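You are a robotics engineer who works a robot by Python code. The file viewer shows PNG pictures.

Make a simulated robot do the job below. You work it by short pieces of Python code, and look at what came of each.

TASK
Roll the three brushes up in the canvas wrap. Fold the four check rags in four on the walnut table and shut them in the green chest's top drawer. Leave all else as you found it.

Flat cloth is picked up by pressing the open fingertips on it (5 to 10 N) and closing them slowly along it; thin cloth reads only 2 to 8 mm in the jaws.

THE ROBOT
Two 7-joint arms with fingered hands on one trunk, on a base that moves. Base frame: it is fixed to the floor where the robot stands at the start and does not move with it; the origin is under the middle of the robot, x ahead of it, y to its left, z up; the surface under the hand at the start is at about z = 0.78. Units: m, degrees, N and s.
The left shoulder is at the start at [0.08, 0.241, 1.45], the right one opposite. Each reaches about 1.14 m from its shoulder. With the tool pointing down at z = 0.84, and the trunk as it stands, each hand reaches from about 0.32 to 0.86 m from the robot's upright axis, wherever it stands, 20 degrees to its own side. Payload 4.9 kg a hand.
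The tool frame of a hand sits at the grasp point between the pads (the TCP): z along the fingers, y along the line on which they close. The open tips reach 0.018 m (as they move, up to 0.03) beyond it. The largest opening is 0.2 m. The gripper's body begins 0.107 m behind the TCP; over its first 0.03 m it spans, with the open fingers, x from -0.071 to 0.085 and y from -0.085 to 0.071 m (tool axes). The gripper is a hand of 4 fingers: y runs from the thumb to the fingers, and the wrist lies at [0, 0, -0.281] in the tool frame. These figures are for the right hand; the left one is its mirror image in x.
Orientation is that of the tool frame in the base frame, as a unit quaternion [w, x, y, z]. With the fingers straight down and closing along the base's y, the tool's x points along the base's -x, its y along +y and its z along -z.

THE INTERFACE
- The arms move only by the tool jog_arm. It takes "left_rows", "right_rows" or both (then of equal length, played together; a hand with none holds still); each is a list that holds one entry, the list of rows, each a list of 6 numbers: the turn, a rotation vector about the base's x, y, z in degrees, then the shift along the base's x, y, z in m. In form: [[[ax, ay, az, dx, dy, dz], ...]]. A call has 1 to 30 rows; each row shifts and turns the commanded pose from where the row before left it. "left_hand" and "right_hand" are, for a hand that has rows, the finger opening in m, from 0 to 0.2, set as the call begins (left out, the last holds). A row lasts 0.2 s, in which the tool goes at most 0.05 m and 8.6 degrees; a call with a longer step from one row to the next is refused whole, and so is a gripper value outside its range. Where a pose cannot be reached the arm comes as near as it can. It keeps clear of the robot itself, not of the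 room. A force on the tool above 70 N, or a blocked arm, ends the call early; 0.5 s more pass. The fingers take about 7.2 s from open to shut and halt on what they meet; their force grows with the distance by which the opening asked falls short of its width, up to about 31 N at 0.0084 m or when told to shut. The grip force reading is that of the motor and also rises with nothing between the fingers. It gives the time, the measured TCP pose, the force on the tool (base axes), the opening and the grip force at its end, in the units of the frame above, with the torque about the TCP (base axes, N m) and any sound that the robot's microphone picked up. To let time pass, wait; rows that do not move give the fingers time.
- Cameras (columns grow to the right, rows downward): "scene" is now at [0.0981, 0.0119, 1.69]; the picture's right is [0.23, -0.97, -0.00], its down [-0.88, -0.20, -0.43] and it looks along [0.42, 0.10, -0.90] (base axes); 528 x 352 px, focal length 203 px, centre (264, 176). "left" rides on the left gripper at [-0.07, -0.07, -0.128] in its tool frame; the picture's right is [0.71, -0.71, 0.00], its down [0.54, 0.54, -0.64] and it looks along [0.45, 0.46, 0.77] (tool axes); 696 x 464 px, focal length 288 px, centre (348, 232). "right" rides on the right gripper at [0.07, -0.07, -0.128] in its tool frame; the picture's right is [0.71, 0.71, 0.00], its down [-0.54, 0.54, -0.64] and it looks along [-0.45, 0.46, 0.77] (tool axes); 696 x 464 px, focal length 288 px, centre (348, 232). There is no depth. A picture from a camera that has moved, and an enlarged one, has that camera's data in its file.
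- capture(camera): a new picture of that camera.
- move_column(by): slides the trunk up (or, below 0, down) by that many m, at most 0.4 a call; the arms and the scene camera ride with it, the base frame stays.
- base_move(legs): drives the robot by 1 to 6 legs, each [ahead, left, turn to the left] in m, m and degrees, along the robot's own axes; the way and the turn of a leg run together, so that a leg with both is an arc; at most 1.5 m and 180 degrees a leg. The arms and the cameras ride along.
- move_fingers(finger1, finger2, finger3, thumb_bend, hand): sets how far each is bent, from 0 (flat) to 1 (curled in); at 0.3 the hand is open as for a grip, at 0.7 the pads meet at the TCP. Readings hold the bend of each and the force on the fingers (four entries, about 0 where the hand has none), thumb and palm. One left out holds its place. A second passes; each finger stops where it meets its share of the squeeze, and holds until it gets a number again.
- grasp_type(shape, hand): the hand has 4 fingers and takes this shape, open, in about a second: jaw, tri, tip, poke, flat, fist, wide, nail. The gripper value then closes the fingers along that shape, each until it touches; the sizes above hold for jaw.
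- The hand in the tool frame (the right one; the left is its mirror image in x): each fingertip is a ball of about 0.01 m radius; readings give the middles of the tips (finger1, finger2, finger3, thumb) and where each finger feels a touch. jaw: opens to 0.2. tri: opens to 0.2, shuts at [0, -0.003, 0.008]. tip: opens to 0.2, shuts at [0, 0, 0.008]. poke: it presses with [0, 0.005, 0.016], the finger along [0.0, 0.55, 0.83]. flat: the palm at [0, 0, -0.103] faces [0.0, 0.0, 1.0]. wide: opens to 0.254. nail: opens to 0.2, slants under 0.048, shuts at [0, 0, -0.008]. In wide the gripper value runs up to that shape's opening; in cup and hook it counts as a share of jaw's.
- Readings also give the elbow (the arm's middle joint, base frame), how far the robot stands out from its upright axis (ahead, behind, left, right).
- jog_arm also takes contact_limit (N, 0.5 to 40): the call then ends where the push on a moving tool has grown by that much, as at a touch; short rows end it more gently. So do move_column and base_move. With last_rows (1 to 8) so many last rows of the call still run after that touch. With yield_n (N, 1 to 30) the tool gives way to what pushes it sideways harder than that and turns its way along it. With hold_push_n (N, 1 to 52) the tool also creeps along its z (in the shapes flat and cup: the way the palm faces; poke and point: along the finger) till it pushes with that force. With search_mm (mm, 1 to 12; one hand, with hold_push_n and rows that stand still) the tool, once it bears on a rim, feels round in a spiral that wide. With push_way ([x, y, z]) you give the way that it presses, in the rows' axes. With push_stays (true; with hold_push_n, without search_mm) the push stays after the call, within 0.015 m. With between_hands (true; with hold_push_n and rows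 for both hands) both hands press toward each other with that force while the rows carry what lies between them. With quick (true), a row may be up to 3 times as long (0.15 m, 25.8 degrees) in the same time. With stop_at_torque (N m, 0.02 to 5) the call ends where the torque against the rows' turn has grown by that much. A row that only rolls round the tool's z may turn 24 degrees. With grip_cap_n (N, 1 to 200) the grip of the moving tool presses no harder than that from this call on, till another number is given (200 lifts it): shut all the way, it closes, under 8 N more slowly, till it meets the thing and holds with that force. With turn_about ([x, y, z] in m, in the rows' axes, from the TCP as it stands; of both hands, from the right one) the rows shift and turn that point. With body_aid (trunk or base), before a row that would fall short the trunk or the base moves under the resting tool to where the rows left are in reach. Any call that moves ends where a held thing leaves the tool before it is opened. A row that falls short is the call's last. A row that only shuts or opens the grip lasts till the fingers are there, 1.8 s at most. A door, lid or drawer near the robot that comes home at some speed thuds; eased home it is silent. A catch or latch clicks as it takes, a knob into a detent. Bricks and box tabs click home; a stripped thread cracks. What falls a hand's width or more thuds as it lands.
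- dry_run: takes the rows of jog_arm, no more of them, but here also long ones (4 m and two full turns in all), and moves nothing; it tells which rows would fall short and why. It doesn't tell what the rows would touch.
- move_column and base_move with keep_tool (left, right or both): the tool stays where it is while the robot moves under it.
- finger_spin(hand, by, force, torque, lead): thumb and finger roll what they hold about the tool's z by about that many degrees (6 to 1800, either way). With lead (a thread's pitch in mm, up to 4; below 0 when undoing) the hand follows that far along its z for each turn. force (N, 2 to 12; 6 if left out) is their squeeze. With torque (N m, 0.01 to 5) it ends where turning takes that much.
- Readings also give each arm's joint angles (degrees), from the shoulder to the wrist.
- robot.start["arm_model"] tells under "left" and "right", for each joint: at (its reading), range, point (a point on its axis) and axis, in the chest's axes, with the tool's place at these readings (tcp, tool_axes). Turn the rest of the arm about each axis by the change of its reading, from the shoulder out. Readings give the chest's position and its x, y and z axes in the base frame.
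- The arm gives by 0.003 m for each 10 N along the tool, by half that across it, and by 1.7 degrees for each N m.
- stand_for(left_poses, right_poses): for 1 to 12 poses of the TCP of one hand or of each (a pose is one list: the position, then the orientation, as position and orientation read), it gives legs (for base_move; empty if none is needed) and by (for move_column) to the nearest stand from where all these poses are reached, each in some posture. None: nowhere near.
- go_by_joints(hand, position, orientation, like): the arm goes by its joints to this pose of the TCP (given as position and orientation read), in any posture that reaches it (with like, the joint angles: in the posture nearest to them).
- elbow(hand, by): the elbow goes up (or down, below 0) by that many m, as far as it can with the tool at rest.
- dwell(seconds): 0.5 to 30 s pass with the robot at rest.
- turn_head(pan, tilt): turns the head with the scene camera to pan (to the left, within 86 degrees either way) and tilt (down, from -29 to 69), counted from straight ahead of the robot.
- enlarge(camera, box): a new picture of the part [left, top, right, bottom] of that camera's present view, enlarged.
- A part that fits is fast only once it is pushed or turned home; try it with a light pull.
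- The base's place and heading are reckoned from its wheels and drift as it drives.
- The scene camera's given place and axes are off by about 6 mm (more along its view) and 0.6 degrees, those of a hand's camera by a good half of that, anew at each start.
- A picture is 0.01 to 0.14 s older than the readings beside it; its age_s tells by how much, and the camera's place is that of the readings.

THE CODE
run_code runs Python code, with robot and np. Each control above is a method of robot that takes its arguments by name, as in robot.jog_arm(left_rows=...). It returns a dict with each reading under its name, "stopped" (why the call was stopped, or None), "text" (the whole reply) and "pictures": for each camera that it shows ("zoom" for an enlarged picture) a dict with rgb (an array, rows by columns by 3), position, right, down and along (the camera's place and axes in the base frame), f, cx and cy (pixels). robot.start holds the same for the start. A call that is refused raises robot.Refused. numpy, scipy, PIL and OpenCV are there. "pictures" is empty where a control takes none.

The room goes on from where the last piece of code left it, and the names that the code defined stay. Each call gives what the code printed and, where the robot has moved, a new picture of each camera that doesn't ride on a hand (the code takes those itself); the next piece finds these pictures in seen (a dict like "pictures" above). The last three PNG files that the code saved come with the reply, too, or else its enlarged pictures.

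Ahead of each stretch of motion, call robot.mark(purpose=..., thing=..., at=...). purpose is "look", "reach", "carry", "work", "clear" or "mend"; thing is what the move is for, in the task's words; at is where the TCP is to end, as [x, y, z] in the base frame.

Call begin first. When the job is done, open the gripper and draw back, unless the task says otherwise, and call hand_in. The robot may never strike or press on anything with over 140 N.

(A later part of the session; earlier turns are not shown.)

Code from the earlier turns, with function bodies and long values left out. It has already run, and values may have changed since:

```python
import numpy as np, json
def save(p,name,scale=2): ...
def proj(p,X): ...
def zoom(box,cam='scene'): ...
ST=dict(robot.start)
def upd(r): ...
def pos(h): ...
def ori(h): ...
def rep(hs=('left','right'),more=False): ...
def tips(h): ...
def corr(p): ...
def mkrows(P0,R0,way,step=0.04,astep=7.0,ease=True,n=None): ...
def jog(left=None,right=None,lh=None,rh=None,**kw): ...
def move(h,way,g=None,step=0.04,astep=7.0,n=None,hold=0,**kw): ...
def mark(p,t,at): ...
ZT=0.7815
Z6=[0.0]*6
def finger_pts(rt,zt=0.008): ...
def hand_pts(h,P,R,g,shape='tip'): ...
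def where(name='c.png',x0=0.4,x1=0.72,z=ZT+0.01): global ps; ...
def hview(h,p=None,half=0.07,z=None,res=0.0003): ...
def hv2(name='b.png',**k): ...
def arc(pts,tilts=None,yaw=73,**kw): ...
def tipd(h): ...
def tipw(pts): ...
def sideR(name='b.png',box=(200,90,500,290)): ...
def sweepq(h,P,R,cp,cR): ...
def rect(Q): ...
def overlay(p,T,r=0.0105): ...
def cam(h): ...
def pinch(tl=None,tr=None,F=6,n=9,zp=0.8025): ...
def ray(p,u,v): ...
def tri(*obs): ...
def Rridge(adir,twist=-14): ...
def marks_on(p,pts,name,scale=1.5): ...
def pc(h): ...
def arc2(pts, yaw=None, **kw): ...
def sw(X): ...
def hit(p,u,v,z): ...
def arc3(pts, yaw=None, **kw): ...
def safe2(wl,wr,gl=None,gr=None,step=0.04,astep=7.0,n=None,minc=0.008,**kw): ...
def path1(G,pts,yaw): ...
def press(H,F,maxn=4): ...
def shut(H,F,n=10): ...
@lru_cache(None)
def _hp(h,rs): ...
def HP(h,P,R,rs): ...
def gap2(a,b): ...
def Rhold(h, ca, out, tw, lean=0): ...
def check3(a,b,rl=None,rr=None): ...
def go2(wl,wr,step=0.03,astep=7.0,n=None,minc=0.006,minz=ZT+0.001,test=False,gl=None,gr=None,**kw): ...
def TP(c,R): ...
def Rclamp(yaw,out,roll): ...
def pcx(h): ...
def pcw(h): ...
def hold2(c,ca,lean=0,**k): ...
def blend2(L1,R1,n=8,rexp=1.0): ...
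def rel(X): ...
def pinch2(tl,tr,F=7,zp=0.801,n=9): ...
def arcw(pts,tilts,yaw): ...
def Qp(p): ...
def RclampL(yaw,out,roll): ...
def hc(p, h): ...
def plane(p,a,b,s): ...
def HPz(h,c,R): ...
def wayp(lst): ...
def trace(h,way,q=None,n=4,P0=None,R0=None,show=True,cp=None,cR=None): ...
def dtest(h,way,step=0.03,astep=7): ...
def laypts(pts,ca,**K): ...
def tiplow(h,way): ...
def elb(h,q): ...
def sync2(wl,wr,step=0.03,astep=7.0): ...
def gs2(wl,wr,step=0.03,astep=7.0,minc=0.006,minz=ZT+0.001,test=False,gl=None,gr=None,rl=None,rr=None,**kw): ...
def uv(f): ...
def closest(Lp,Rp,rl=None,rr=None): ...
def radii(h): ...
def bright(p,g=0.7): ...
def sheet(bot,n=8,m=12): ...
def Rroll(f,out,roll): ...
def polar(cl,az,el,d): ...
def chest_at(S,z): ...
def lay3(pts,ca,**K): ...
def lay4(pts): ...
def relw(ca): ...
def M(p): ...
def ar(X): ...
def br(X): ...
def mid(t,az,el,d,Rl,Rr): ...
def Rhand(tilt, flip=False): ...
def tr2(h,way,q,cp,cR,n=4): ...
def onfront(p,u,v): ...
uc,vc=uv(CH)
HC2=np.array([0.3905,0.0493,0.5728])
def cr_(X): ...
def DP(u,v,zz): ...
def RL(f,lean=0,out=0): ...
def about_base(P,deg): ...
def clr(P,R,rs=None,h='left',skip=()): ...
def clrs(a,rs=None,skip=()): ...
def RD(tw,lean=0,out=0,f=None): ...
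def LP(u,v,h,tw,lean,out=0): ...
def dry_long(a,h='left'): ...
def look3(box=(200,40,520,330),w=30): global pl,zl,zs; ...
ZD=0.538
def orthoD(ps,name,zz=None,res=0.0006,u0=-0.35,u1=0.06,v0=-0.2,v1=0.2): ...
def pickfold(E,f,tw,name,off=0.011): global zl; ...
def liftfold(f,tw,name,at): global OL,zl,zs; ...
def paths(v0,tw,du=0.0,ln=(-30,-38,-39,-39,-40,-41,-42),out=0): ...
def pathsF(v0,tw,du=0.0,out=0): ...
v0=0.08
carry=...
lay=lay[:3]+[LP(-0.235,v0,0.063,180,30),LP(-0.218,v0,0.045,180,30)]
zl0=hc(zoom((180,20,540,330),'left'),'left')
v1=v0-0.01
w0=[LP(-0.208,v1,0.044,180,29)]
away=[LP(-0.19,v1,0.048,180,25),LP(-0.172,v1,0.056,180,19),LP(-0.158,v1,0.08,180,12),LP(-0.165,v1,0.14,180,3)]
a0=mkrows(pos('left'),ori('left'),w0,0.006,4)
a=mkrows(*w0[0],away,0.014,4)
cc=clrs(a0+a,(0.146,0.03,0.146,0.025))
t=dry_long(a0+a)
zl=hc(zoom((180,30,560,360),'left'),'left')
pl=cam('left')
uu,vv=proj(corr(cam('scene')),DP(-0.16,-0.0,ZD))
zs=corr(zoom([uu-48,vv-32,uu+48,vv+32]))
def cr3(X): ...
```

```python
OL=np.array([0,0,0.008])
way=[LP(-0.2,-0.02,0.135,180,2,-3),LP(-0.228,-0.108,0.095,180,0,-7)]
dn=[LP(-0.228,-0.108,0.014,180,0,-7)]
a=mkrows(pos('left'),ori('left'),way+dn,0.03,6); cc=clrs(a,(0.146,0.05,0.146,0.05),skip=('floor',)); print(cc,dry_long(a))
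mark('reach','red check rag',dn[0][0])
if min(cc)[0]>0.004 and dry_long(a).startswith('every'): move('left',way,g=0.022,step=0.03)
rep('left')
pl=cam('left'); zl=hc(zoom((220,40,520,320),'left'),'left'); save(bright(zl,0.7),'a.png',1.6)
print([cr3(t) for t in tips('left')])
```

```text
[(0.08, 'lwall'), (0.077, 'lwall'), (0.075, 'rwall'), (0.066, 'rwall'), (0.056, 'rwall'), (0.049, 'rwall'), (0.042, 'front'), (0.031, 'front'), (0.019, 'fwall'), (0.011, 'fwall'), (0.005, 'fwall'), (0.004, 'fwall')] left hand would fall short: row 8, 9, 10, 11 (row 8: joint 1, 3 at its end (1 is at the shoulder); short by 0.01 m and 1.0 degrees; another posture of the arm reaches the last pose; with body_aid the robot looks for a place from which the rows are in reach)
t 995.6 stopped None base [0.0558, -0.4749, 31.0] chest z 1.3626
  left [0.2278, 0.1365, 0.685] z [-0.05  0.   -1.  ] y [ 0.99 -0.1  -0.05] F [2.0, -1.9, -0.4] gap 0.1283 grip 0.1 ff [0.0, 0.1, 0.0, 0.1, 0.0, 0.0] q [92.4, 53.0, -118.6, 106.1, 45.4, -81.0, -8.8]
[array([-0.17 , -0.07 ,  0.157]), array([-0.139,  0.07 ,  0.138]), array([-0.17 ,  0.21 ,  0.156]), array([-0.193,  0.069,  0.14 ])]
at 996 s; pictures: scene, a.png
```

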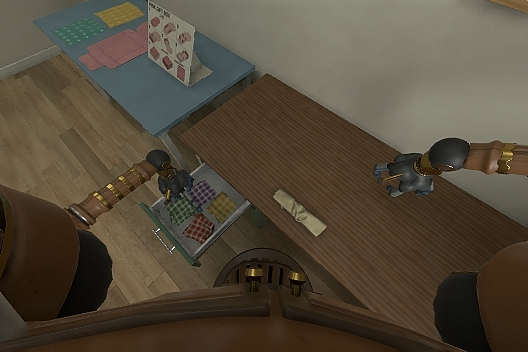

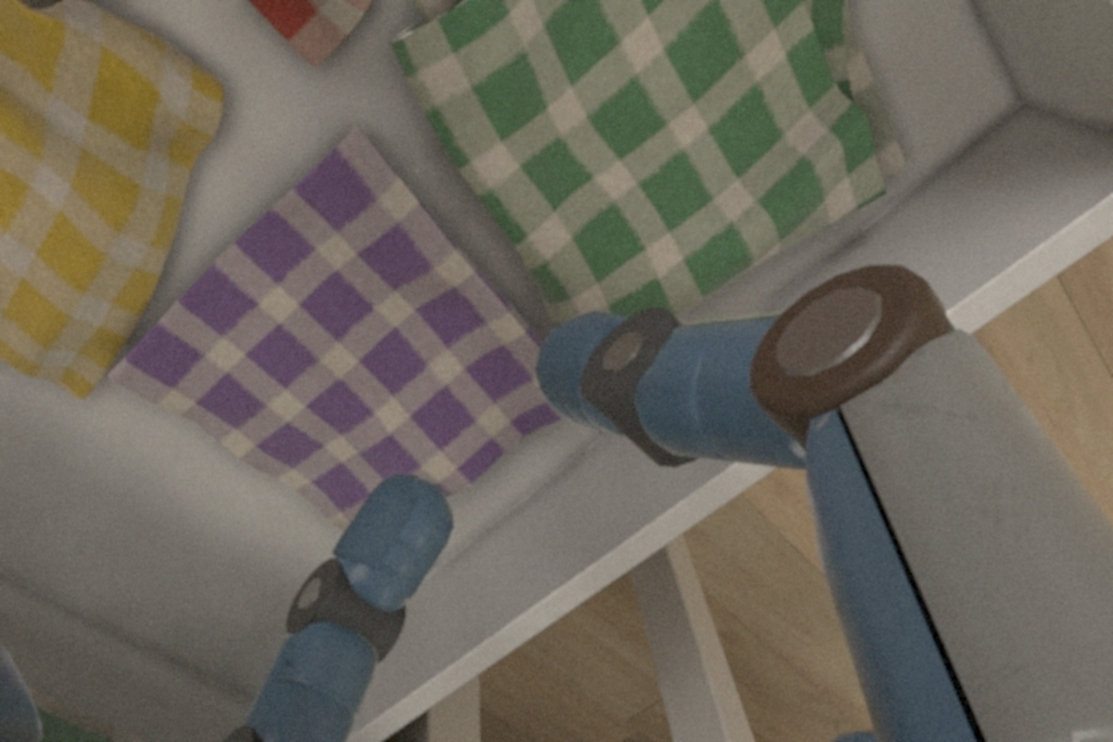

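```python
mark('reach','red check rag',DP(-0.222,-0.108,ZD+0.02))
upd(robot.base_move(legs=[[0,0,float(50-ST['robot x, y, heading'][2])]],keep_tool='left')); rep('left')
way=[LP(-0.2,-0.02,0.135,180,2,-3),LP(-0.222,-0.108,0.095,180,0,-6)]
dn=[LP(-0.222,-0.108,0.014,180,0,-6)]
a=mkrows(pos('left'),ori('left'),way+dn,0.03,6); cc=clrs(a,(0.146,0.044,0.146,0.044),skip=('floor',)); print(cc,dry_long(a))
if min(cc)[0]>0.004 and dry_long(a).startswith('every'): move('left',way,g=0.022,step=0.03)
rep('left')
pl=cam('left'); zl=hc(zoom((220,40,520,320),'left'),'left'); save(bright(zl,0.7),'a.png',1.6)
print([cr3(t) for t in tips('left')])
orthoD(bright(pl,0.7),'c.png',res=0.0005)
```

```text
t 998.8 stopped None base [0.0593, -0.4761, 49.9] chest z 1.3621
  left [0.2317, 0.1359, 0.6857] z [-0.05  0.   -1.  ] y [ 0.99 -0.1  -0.05] F [-0.4, 0.5, -0.4] gap 0.1283 grip 0.0 ff [0.0, 0.0, 0.1, 0.0, 0.0, 0.0] q [61.8, 48.3, -106.9, 96.2, 45.7, -84.2, -11.4]
[(0.081, 'lwall'), (0.078, 'lwall'), (0.076, 'rwall'), (0.066, 'rwall'), (0.057, 'rwall'), (0.05, 'rwall'), (0.051, 'front'), (0.042, 'front'), (0.029, 'fwall'), (0.021, 'fwall'), (0.014, 'fwall'), (0.014, 'fwall')] every row is in reach
t 1001.7 stopped None base [0.0593, -0.4761, 49.9] chest z 1.3621
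  left [0.1578, -0.0353, 0.6407] z [ 0.01  0.1  -0.99] y [ 0.99 -0.1  -0.  ] F [1.6, -1.9, 1.3] gap 0.0205 grip 0.1 ff [0.0, 0.0, 0.0, 0.0, 0.1, 0.1] q [79.7, 45.8, -136.9, 115.3, 23.7, -80.6, 6.7]
[array([-0.223, -0.255,  0.1  ]), array([-0.203, -0.108,  0.095]), array([-0.223,  0.035,  0.132]), array([-0.244, -0.108,  0.095])]
at 1002 s; pictures: scene, a.png, c.png
```

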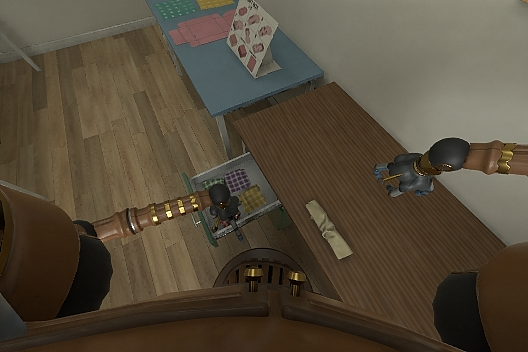

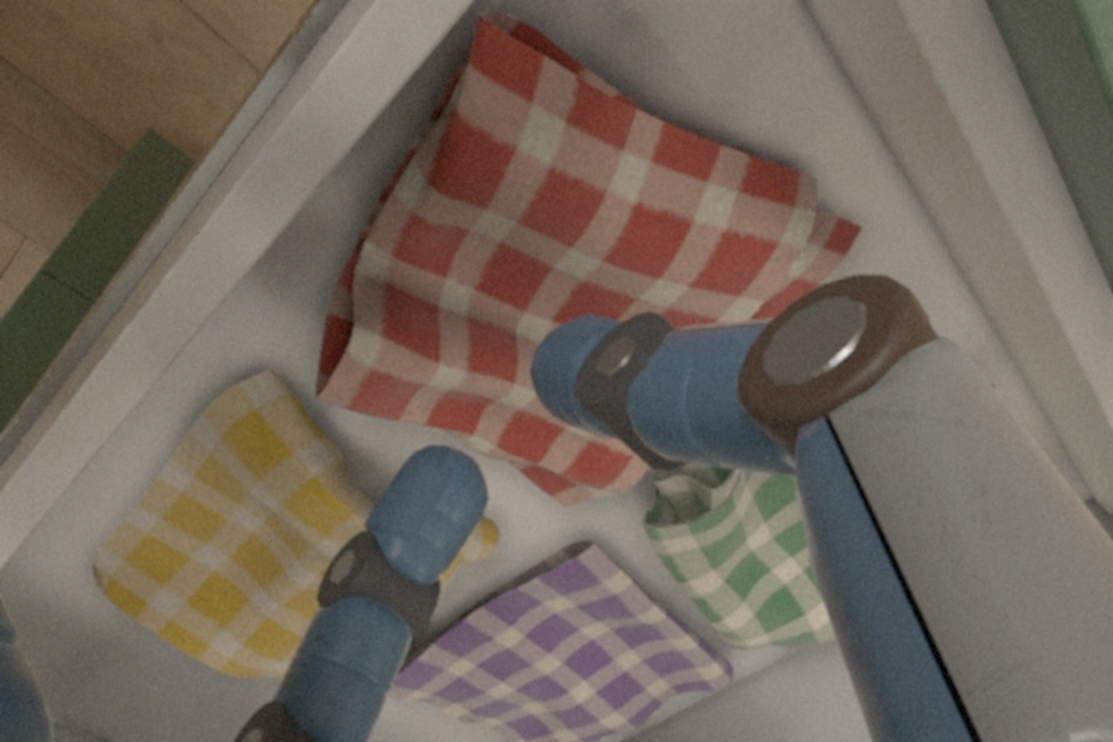

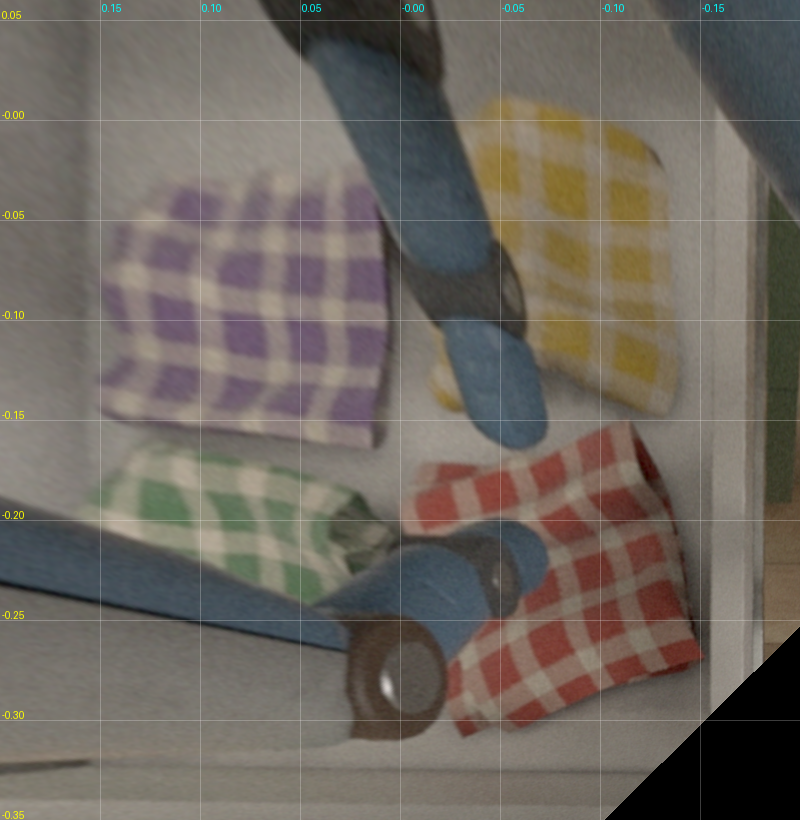

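```python
mark('work','red check rag',DP(-0.214,-0.108,ZD+0.02))
move('left',[LP(-0.216,-0.108,0.05,180,0,-6),LP(-0.215,-0.108,0.016,180,0,-6)],step=0.014)
print(ST['left_contact_force'])
jog(left=[Z6]*3,lh=0.05)
zl=hc(zoom((220,40,520,320),'left'),'left'); save(bright(zl,0.7),'b.png',1.4)
mark('clear','red check rag',DP(-0.22,-0.1,ZD+0.12))
move('left',[LP(-0.215,-0.108,0.05,180,0,-6),LP(-0.222,-0.10,0.12,180,0,-6)],step=0.02)
rep('left')
pl=cam('left'); zl=hc(zoom((220,40,520,320),'left'),'left'); save(bright(zl,0.7),'a.png',1.6)
orthoD(bright(pl,0.7),'c.png',res=0.0005)
```

```text
[-0.2, 0.0, 2.5]
t 1007.2 stopped None base [0.0593, -0.4761, 49.9] chest z 1.3623
  left [0.1592, -0.0277, 0.6654] z [ 0.01  0.1  -0.99] y [ 0.99 -0.1   0.  ] F [2.1, -1.8, -0.4] gap 0.0493 grip 0.1 ff [0.0, 0.0, 0.1, 0.0, 0.0, 0.1] q [79.8, 46.9, -135.0, 118.1, 25.4, -82.9, 6.2]
at 1007 s; pictures: scene, b.png, a.png, c.png
```

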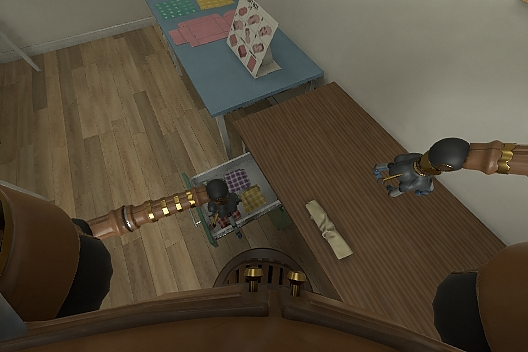

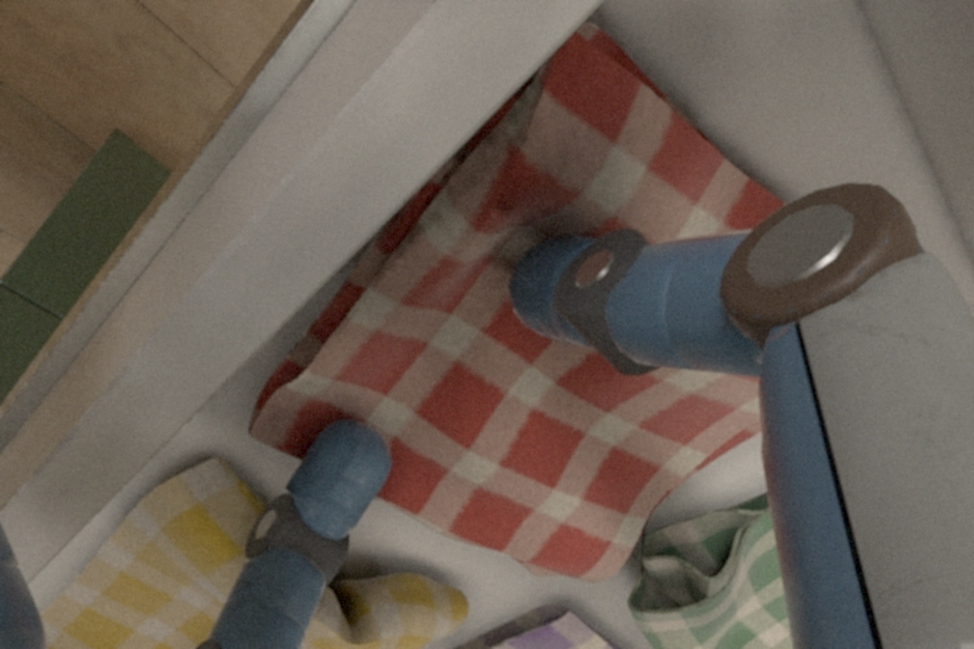

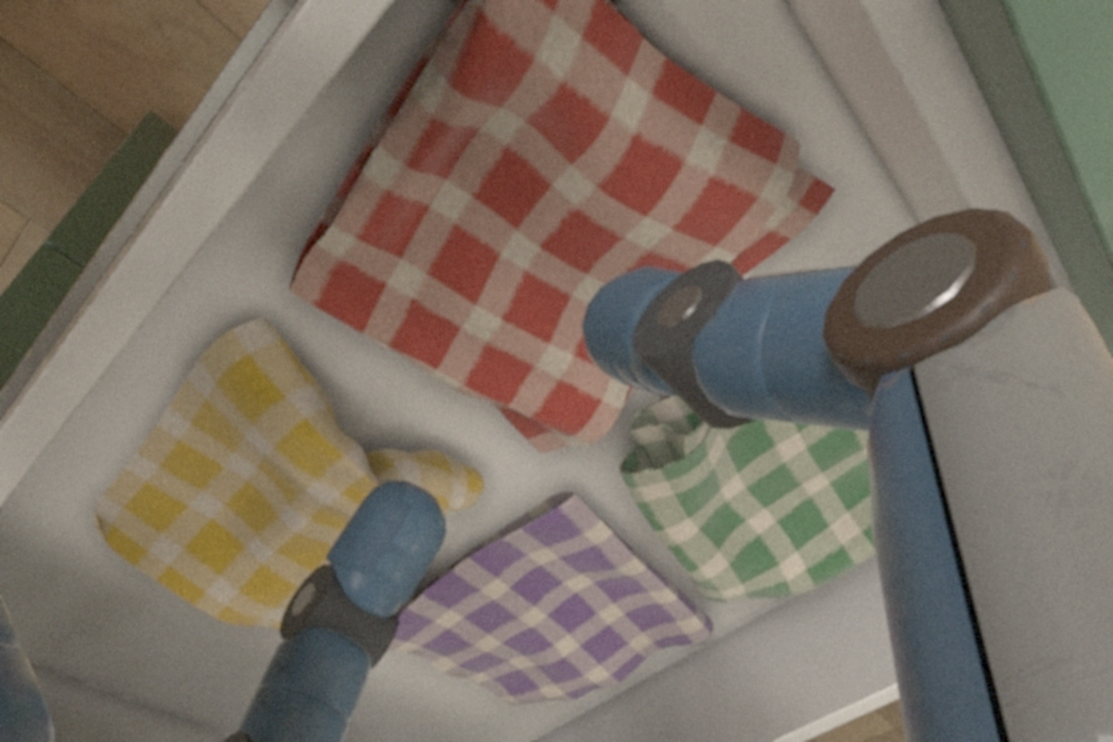

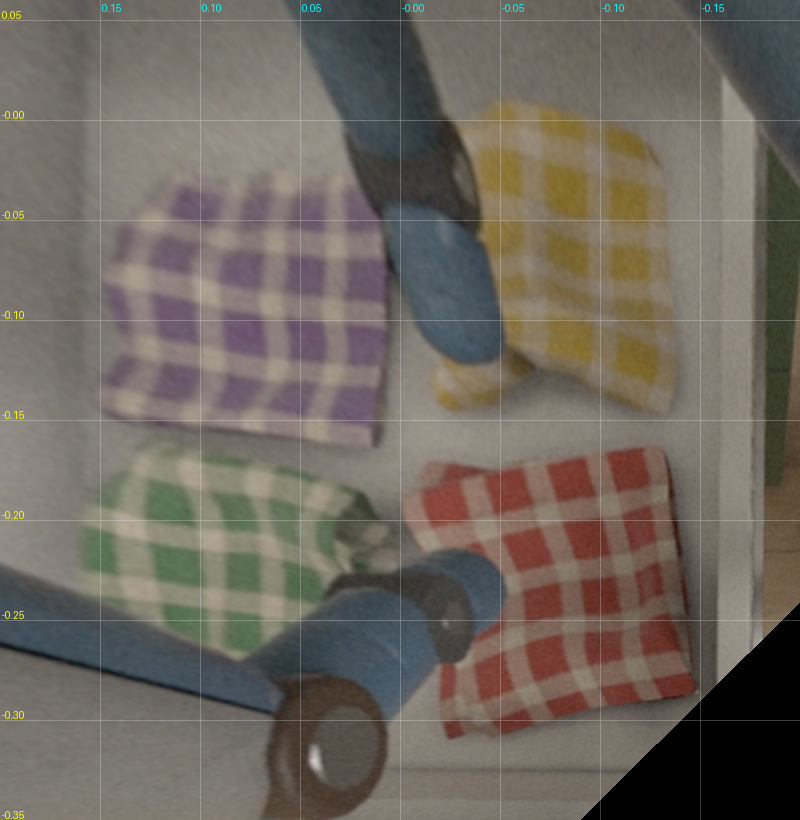

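```python
RS=RD(180,-63); zsx=RS.apply([0,0,1]); BAR=DP(-0.392,0,0.5728)
cands={'a':[TP(DP(-0.29,-0.04,0.70),RD(180,-28)),TP(DP(-0.40,0.0,0.685),RD(180,-52)),TP(DP(-0.44,0.0,0.635),RD(180,-61)),TP(BAR-0.04*zsx,RS)],
'b':[TP(DP(-0.25,-0.03,0.70),RD(180,-35)),TP(DP(-0.33,0.0,0.70),RD(180,-57)),TP(DP(-0.435,0.0,0.66),RD(180,-62)),TP(BAR-0.04*zsx,RS)]}
push=[TP(BAR+0.012*zsx,RS),TP(BAR+0.012*zsx+0.2*uc,RS),TP(BAR+0.012*zsx+0.4*uc,RS)]
for k,way in cands.items():
    a=mkrows(pos('left'),ori('left'),way,0.03,7); print(k,len(a),clrs(a,(0.146,0.03,0.146,0.03)))
    print(dry_long(mkrows(pos('left'),ori('left'),way+push,0.03,7))); trace('left',way+push,n=8)
```

```text
a 14 [(0.056, 'front'), (0.047, 'front'), (0.039, 'front'), (0.036, 'front'), (0.039, 'front'), (0.032, 'front'), (0.027, 'front'), (0.034, 'front'), (0.051, 'front'), (0.058, 'front'), (0.053, 'bar'), (0.044, 'bar'), (0.035, 'bar'), (0.031, 'bar')]
every row is in reach
left [0.094 0.04  0.707] [  96.8   66.8 -139.   118.4   51.   -37.9  -18. ] 0.0 0.0
left [-0.014  0.092  0.69 ] [ 106.5   69.5 -143.    95.3  142.5  -31.  -117. ] 0.0 0.0
left [-0.054  0.096  0.639] [ 106.5   61.5 -143.7   75.2  158.5  -48.2 -137.9] 0.0 0.0
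left [-0.042  0.095  0.595] [ 104.2   54.4 -142.2   64.2  159.3  -53.4 -141.6] 0.0 0.0
left [0.004 0.09  0.571] [ 101.4   50.4 -141.3   62.4  158.9  -50.5 -141.7] 0.0 0.0
left [0.203 0.069 0.571] [  89.1   43.4 -137.2   70.3  158.   -31.6 -135.4] 0.0 0.0
left [0.402 0.048 0.571] [  63.    34.5 -120.6   63.4  158.3  -20.3 -130.4] 0.0 0.0
b 17 [(0.06, 'front'), (0.056, 'front'), (0.053, 'front'), (0.05, 'front'), (0.048, 'front'), (0.047, 'front'), (0.035, 'front'), (0.024, 'front'), (0.019, 'front'), (0.02, 'front'), (0.024, 'front'), (0.042, 'front'), (0.059, 'bar'), (0.057, 'bar'), (0.039, 'bar'), (0.033, 'bar'), (0.031, 'bar')]
every row is in reach
left [0.134 0.046 0.707] [  93.8   65.7 -138.9  114.9   55.4  -29.5  -21. ] 0.0 0.0
left [0.056 0.084 0.704] [ 106.5   64.4 -140.3   97.3  138.1  -30.4 -112.6] 0.0 0.0
left [-0.049  0.096  0.664] [ 106.5   64.4 -144.5   79.4  161.   -47.  -138.1] 0.0 0.0
left [-0.042  0.095  0.595] [ 103.4   54.9 -143.1   64.2  161.3  -53.  -142.7] 0.0 0.0
left [0.004 0.09  0.571] [ 100.5   50.9 -142.3   62.4  161.3  -50.1 -142.9] 0.0 0.0
left [0.203 0.069 0.571] [  88.2   44.  -137.8   70.3  160.6  -31.2 -137. ] 0.0 0.0
left [0.402 0.048 0.571] [  62.4   35.1 -121.2   63.4  161.2  -20.  -132.4] 0.0 0.0
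at 1007 s; pictures: scene
```

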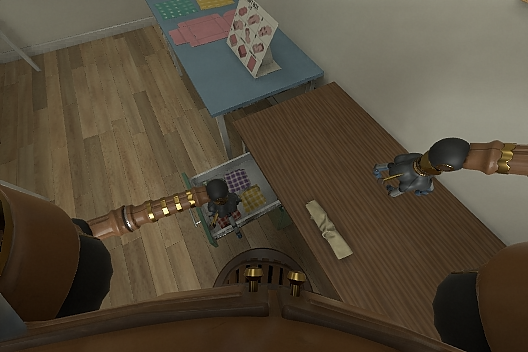

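```python
mark('reach','top drawer of the green chest',BAR)
move('left',cands['a'],g=0.036,step=0.03,astep=6.5)
rep('left')
pl=cam('left'); marks_on(bright(pl,0.6),{'h':BAR,'L':BAR+0.084*vc,'R':BAR-0.084*vc},'a.png',1.5)
uu,vv=proj(corr(cam('scene')),DP(-0.18,0.0,ZD)); zs=corr(zoom([uu-63,vv-42,uu+63,vv+42])); orthoD(bright(zs,0.7),'b.png',res=0.0005)
marks_on(bright(zs,0.7),{'h':BAR,'L':BAR+0.084*vc,'R':BAR-0.084*vc},'c.png',2)
```

```text
t 1011.1 stopped None base [0.0593, -0.4762, 49.9] chest z 1.3628
  left [-0.0419, 0.0952, 0.594] z [ 0.89 -0.09 -0.45] y [ 0.45 -0.05  0.89] F [0.2, -2.7, 1.1] gap 0.0357 grip 0.2 ff [0.0, 0.0, 0.1, 0.0, 0.0, 0.1] q [106.5, 52.9, -139.6, 63.9, 154.0, -54.7, -139.0]
at 1011 s; pictures: scene, a.png, b.png, c.png
```

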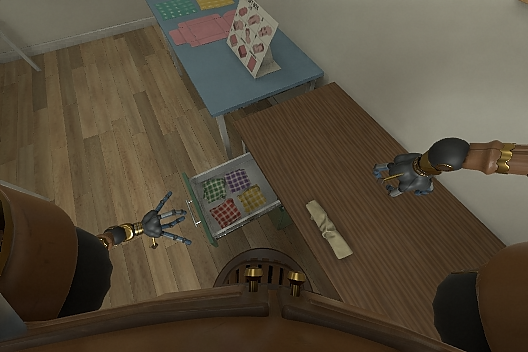

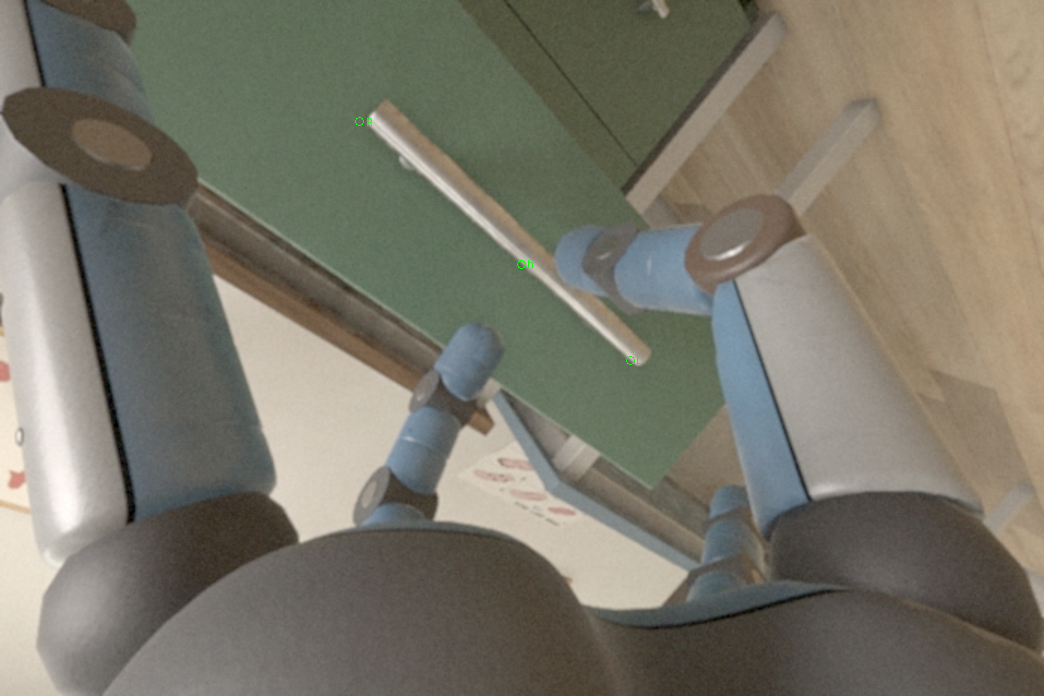

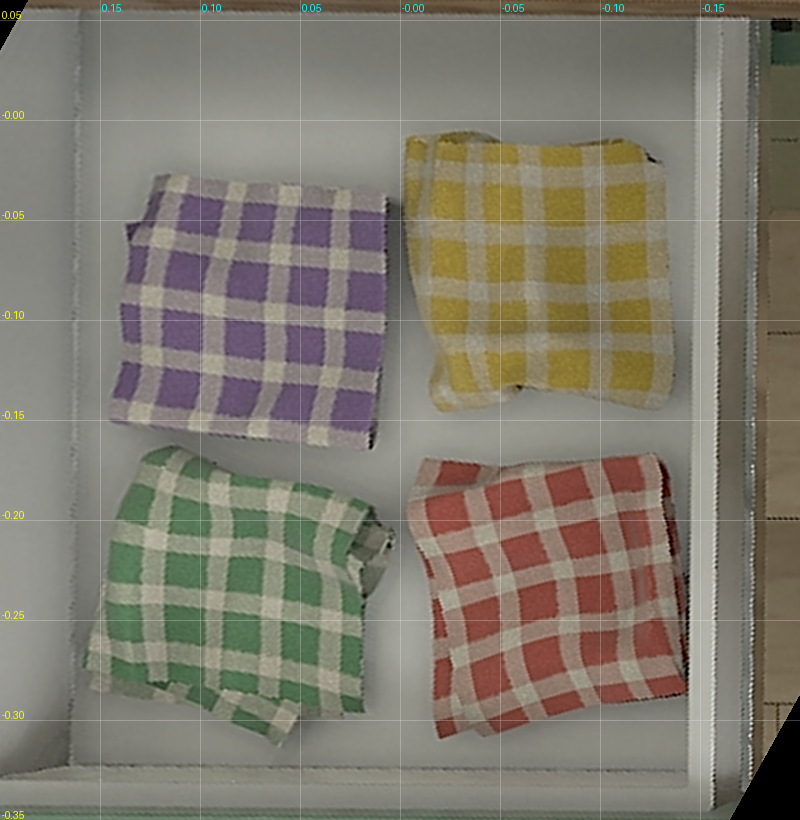

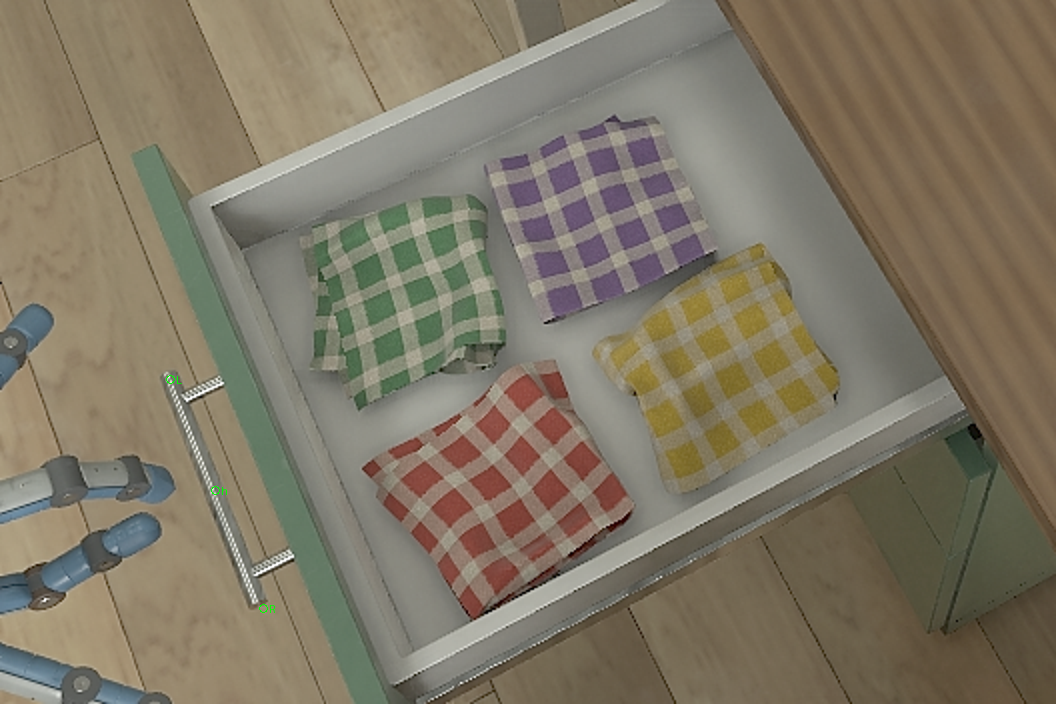

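```python
Pin=BAR+0.012*zsx-[0,0,0.001]
mark('work','top drawer of the green chest',TP(Pin+0.398*uc,RS)[0])
a=mkrows(pos('left'),ori('left'),[TP(Pin,RS)],n=5)
st=[0.004,0.004,0.005,0.007,0.01,0.013]+[0.017]*16+[0.013,0.009,0.005]; print(sum(st))
a+=[[0,0,0,*map(float,uc*s)] for s in st]
print(len(a),dry_long(a))
jog(left=a); rep('left'); print(cr3(pcw('left')))
if not ST['stopped']:
    r=jog(left=[[0,0,0,*map(float,uc*0.003)]]*23,contact_limit=14); rep('left',True); print(cr3(pcw('left')),[cr3(t) for t in tips('left')]); print([l for l in r['text'].split('\n') if 'sound' in l or 'stop' in l])
pl=cam('left'); save(bright(pl,0.6),'a.png',1.5)
uu,vv=proj(corr(cam('scene')),DP(0.03,-0.1,0.57)); zs=corr(zoom([uu-36,vv-24,uu+36,vv+24])); save(bright(zs,0.55),'b.png',2)
```

```text
0.342
30 every row is in reach
t 1017.6 stopped None base [0.0593, -0.4761, 49.9] chest z 1.362
  left [0.3436, 0.0535, 0.5705] z [ 0.89 -0.09 -0.46] y [ 0.45 -0.05  0.89] F [-3.8, -2.7, -0.7] gap 0.0366 grip 0.0 ff [0.0, 3.2, 0.0, 0.1, 0.1, 0.0] q [80.7, 31.2, -122.7, 67.8, 132.8, -26.9, -116.3]
[-0.04   0.     0.029]
t 1022.7 stopped None base [0.0592, -0.4761, 49.9] chest z 1.3622
  left [0.409, 0.0484, 0.5705] z [ 0.89 -0.09 -0.45] y [ 0.45 -0.05  0.89] F [-10.0, -2.7, -0.4] gap 0.0357 grip 0.1 ff [0.0, 12.0, 0.1, 0.0, 0.0, 0.1] q [68.3, 28.1, -113.3, 63.2, 132.4, -24.4, -114.9]
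    tips [[-0.1441, -0.0003, -0.0104], [0.0002, 0.0192, 0.0051], [0.1458, 0.0002, -0.0124], [0.0004, -0.0279, 0.0079]] bend [0.0, 0.67, 0.0, 0.63] T [-0.07, -0.66, 0.95] elbow [-0.133, -0.063, 0.96]
[0.022 0.001 0.026] [array([ 0.009, -0.143,  0.037]), array([0.032, 0.001, 0.047]), array([0.007, 0.147, 0.038]), array([0.013, 0.001, 0.004])]
[]
at 1023 s; pictures: scene, a.png, b.png
```

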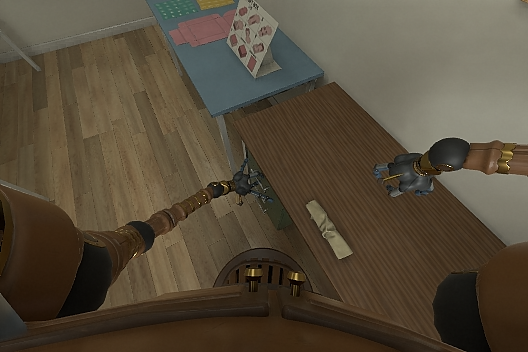

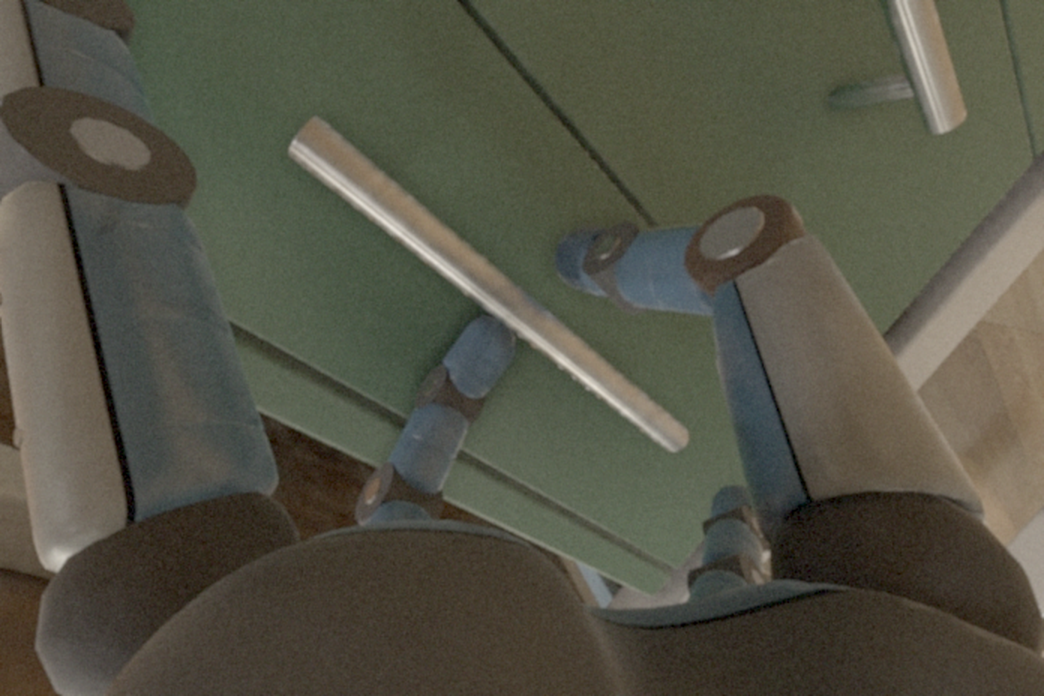

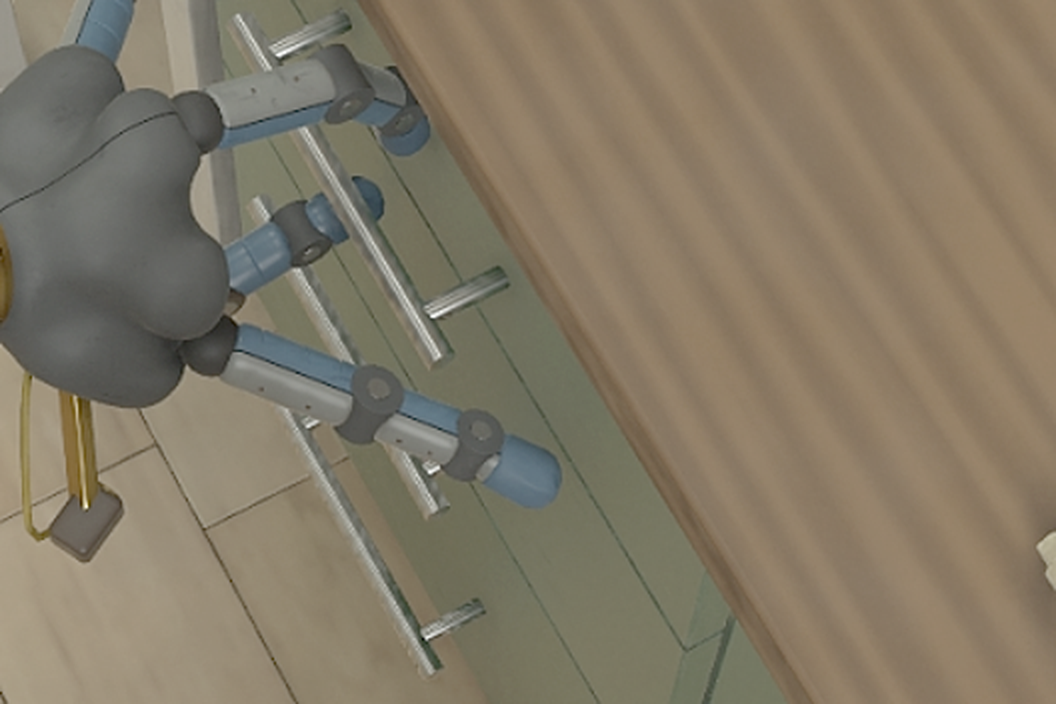

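```python
P0=pos('left').copy()
way=[(P0-0.012*uc,RS),(P0-0.012*uc-0.05*zsx,RS),(P0-0.06*uc-0.16*zsx,RS)]
a=mkrows(pos('left'),ori('left'),way,0.025,7); print(dry_long(a))
mark('clear','top drawer of the green chest',way[-1][0])
jog(left=a,lh=0.05); rep()
ps=corr(cam('scene')); uu,vv=proj(ps,HC2); z=corr(zoom([uu-18,vv-18,uu+36,vv+40])); save(bright(z,0.5),'b.png',2)
pl=cam('left'); save(bright(pl,0.6),'a.png',1.5)
uu,vv=proj(ps,[0.44,-0.365,ZT]); z2=corr(zoom([uu-54,vv-36,uu+54,vv+36])); save(bright(z2,0.8),'c.png',2)
```

```text
every row is in reach
t 1025.4 stopped None base [0.0593, -0.4761, 49.9] chest z 1.362
  left [0.2117, 0.0676, 0.6431] z [ 0.88 -0.09 -0.46] y [ 0.45 -0.05  0.89] F [3.3, -1.3, -1.4] gap 0.0505 grip 0.0 ff [0.0, 0.0, 0.1, 0.0, 0.1, 0.0] q [98.2, 46.7, -136.0, 86.1, 135.1, -27.8, -113.7]
  right [0.7176, -0.3911, 0.9199] z [ 0.23  0.11 -0.97] y [0.87 0.42 0.26] F [0.2, 0.2, -0.9] gap 0.0406 grip 0.1 ff [0.0, 0.1, 0.0, 0.0, 0.1, 0.0] q [78.2, 104.6, -127.5, 133.1, 55.3, -51.7, 90.9]
at 1025 s; pictures: scene, b.png, a.png, c.png
```

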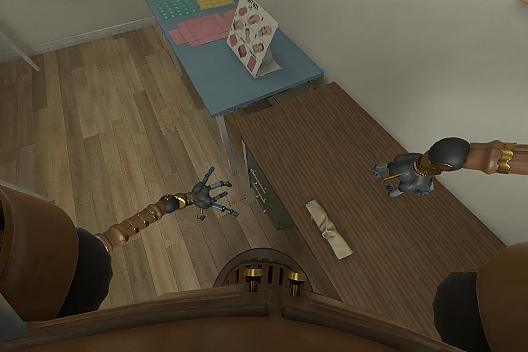

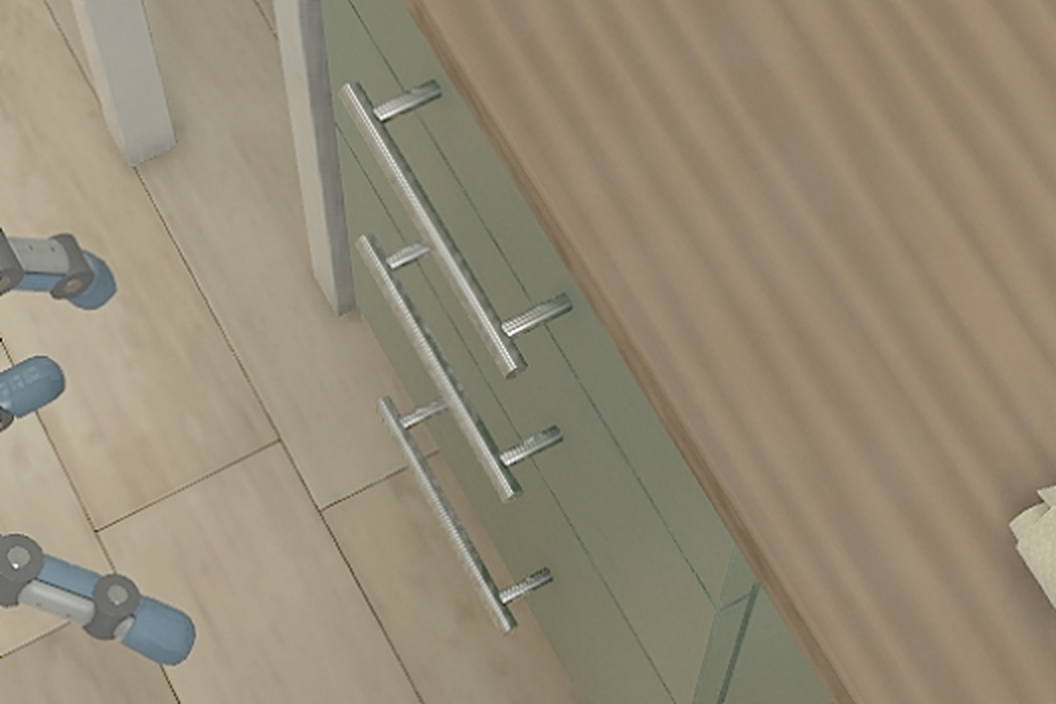

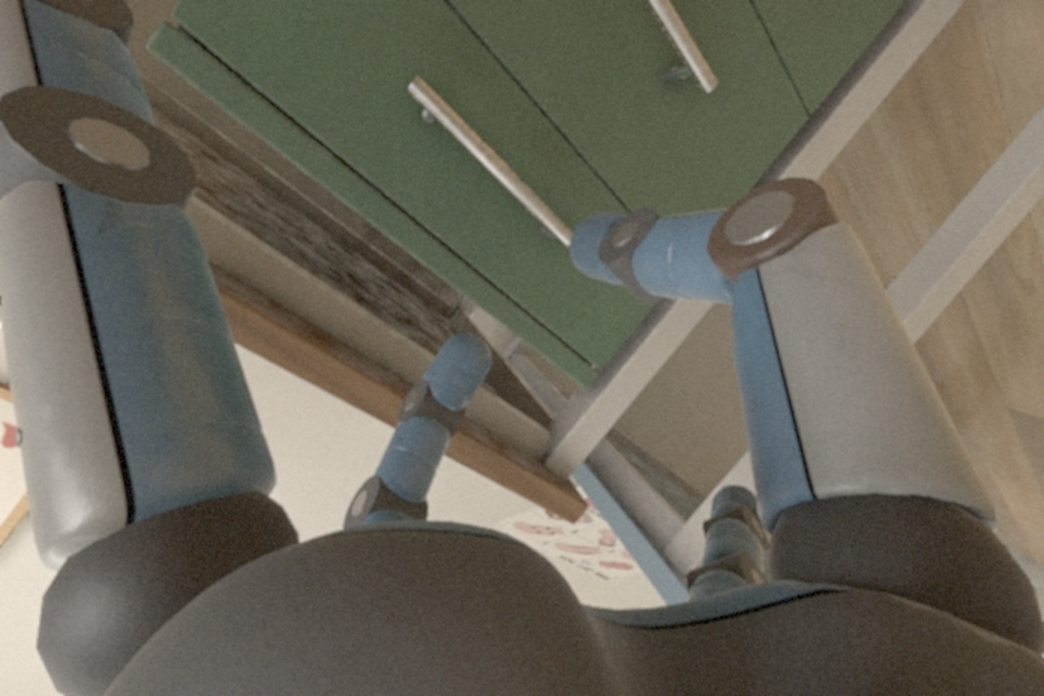

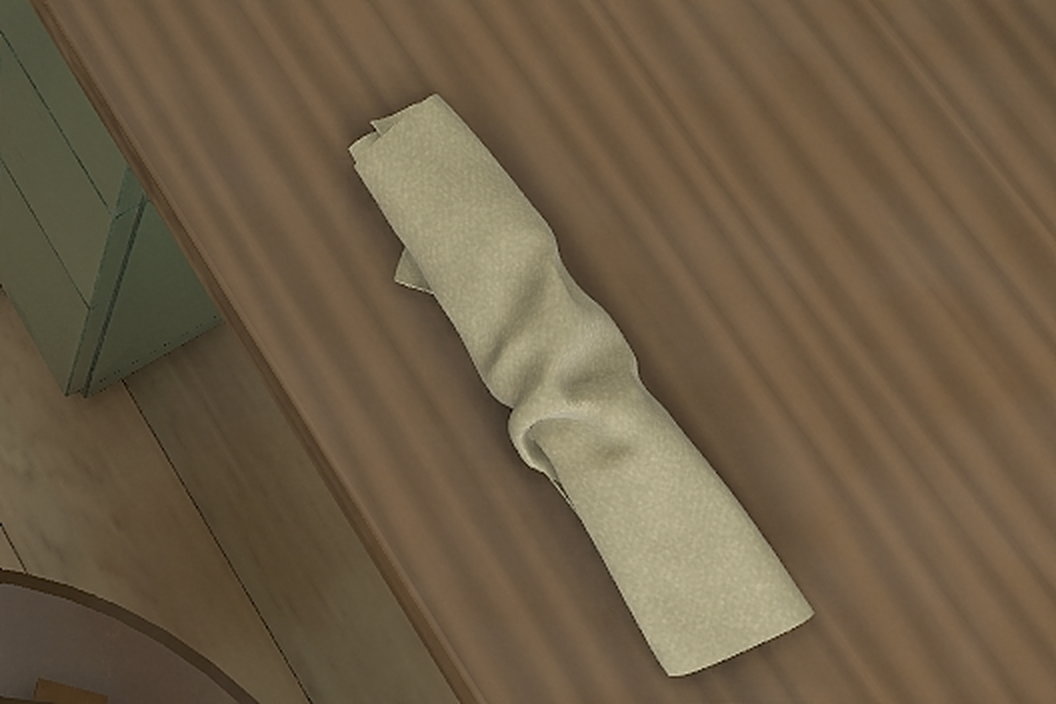

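Request:
hand_in()

```text
Handed in.
```

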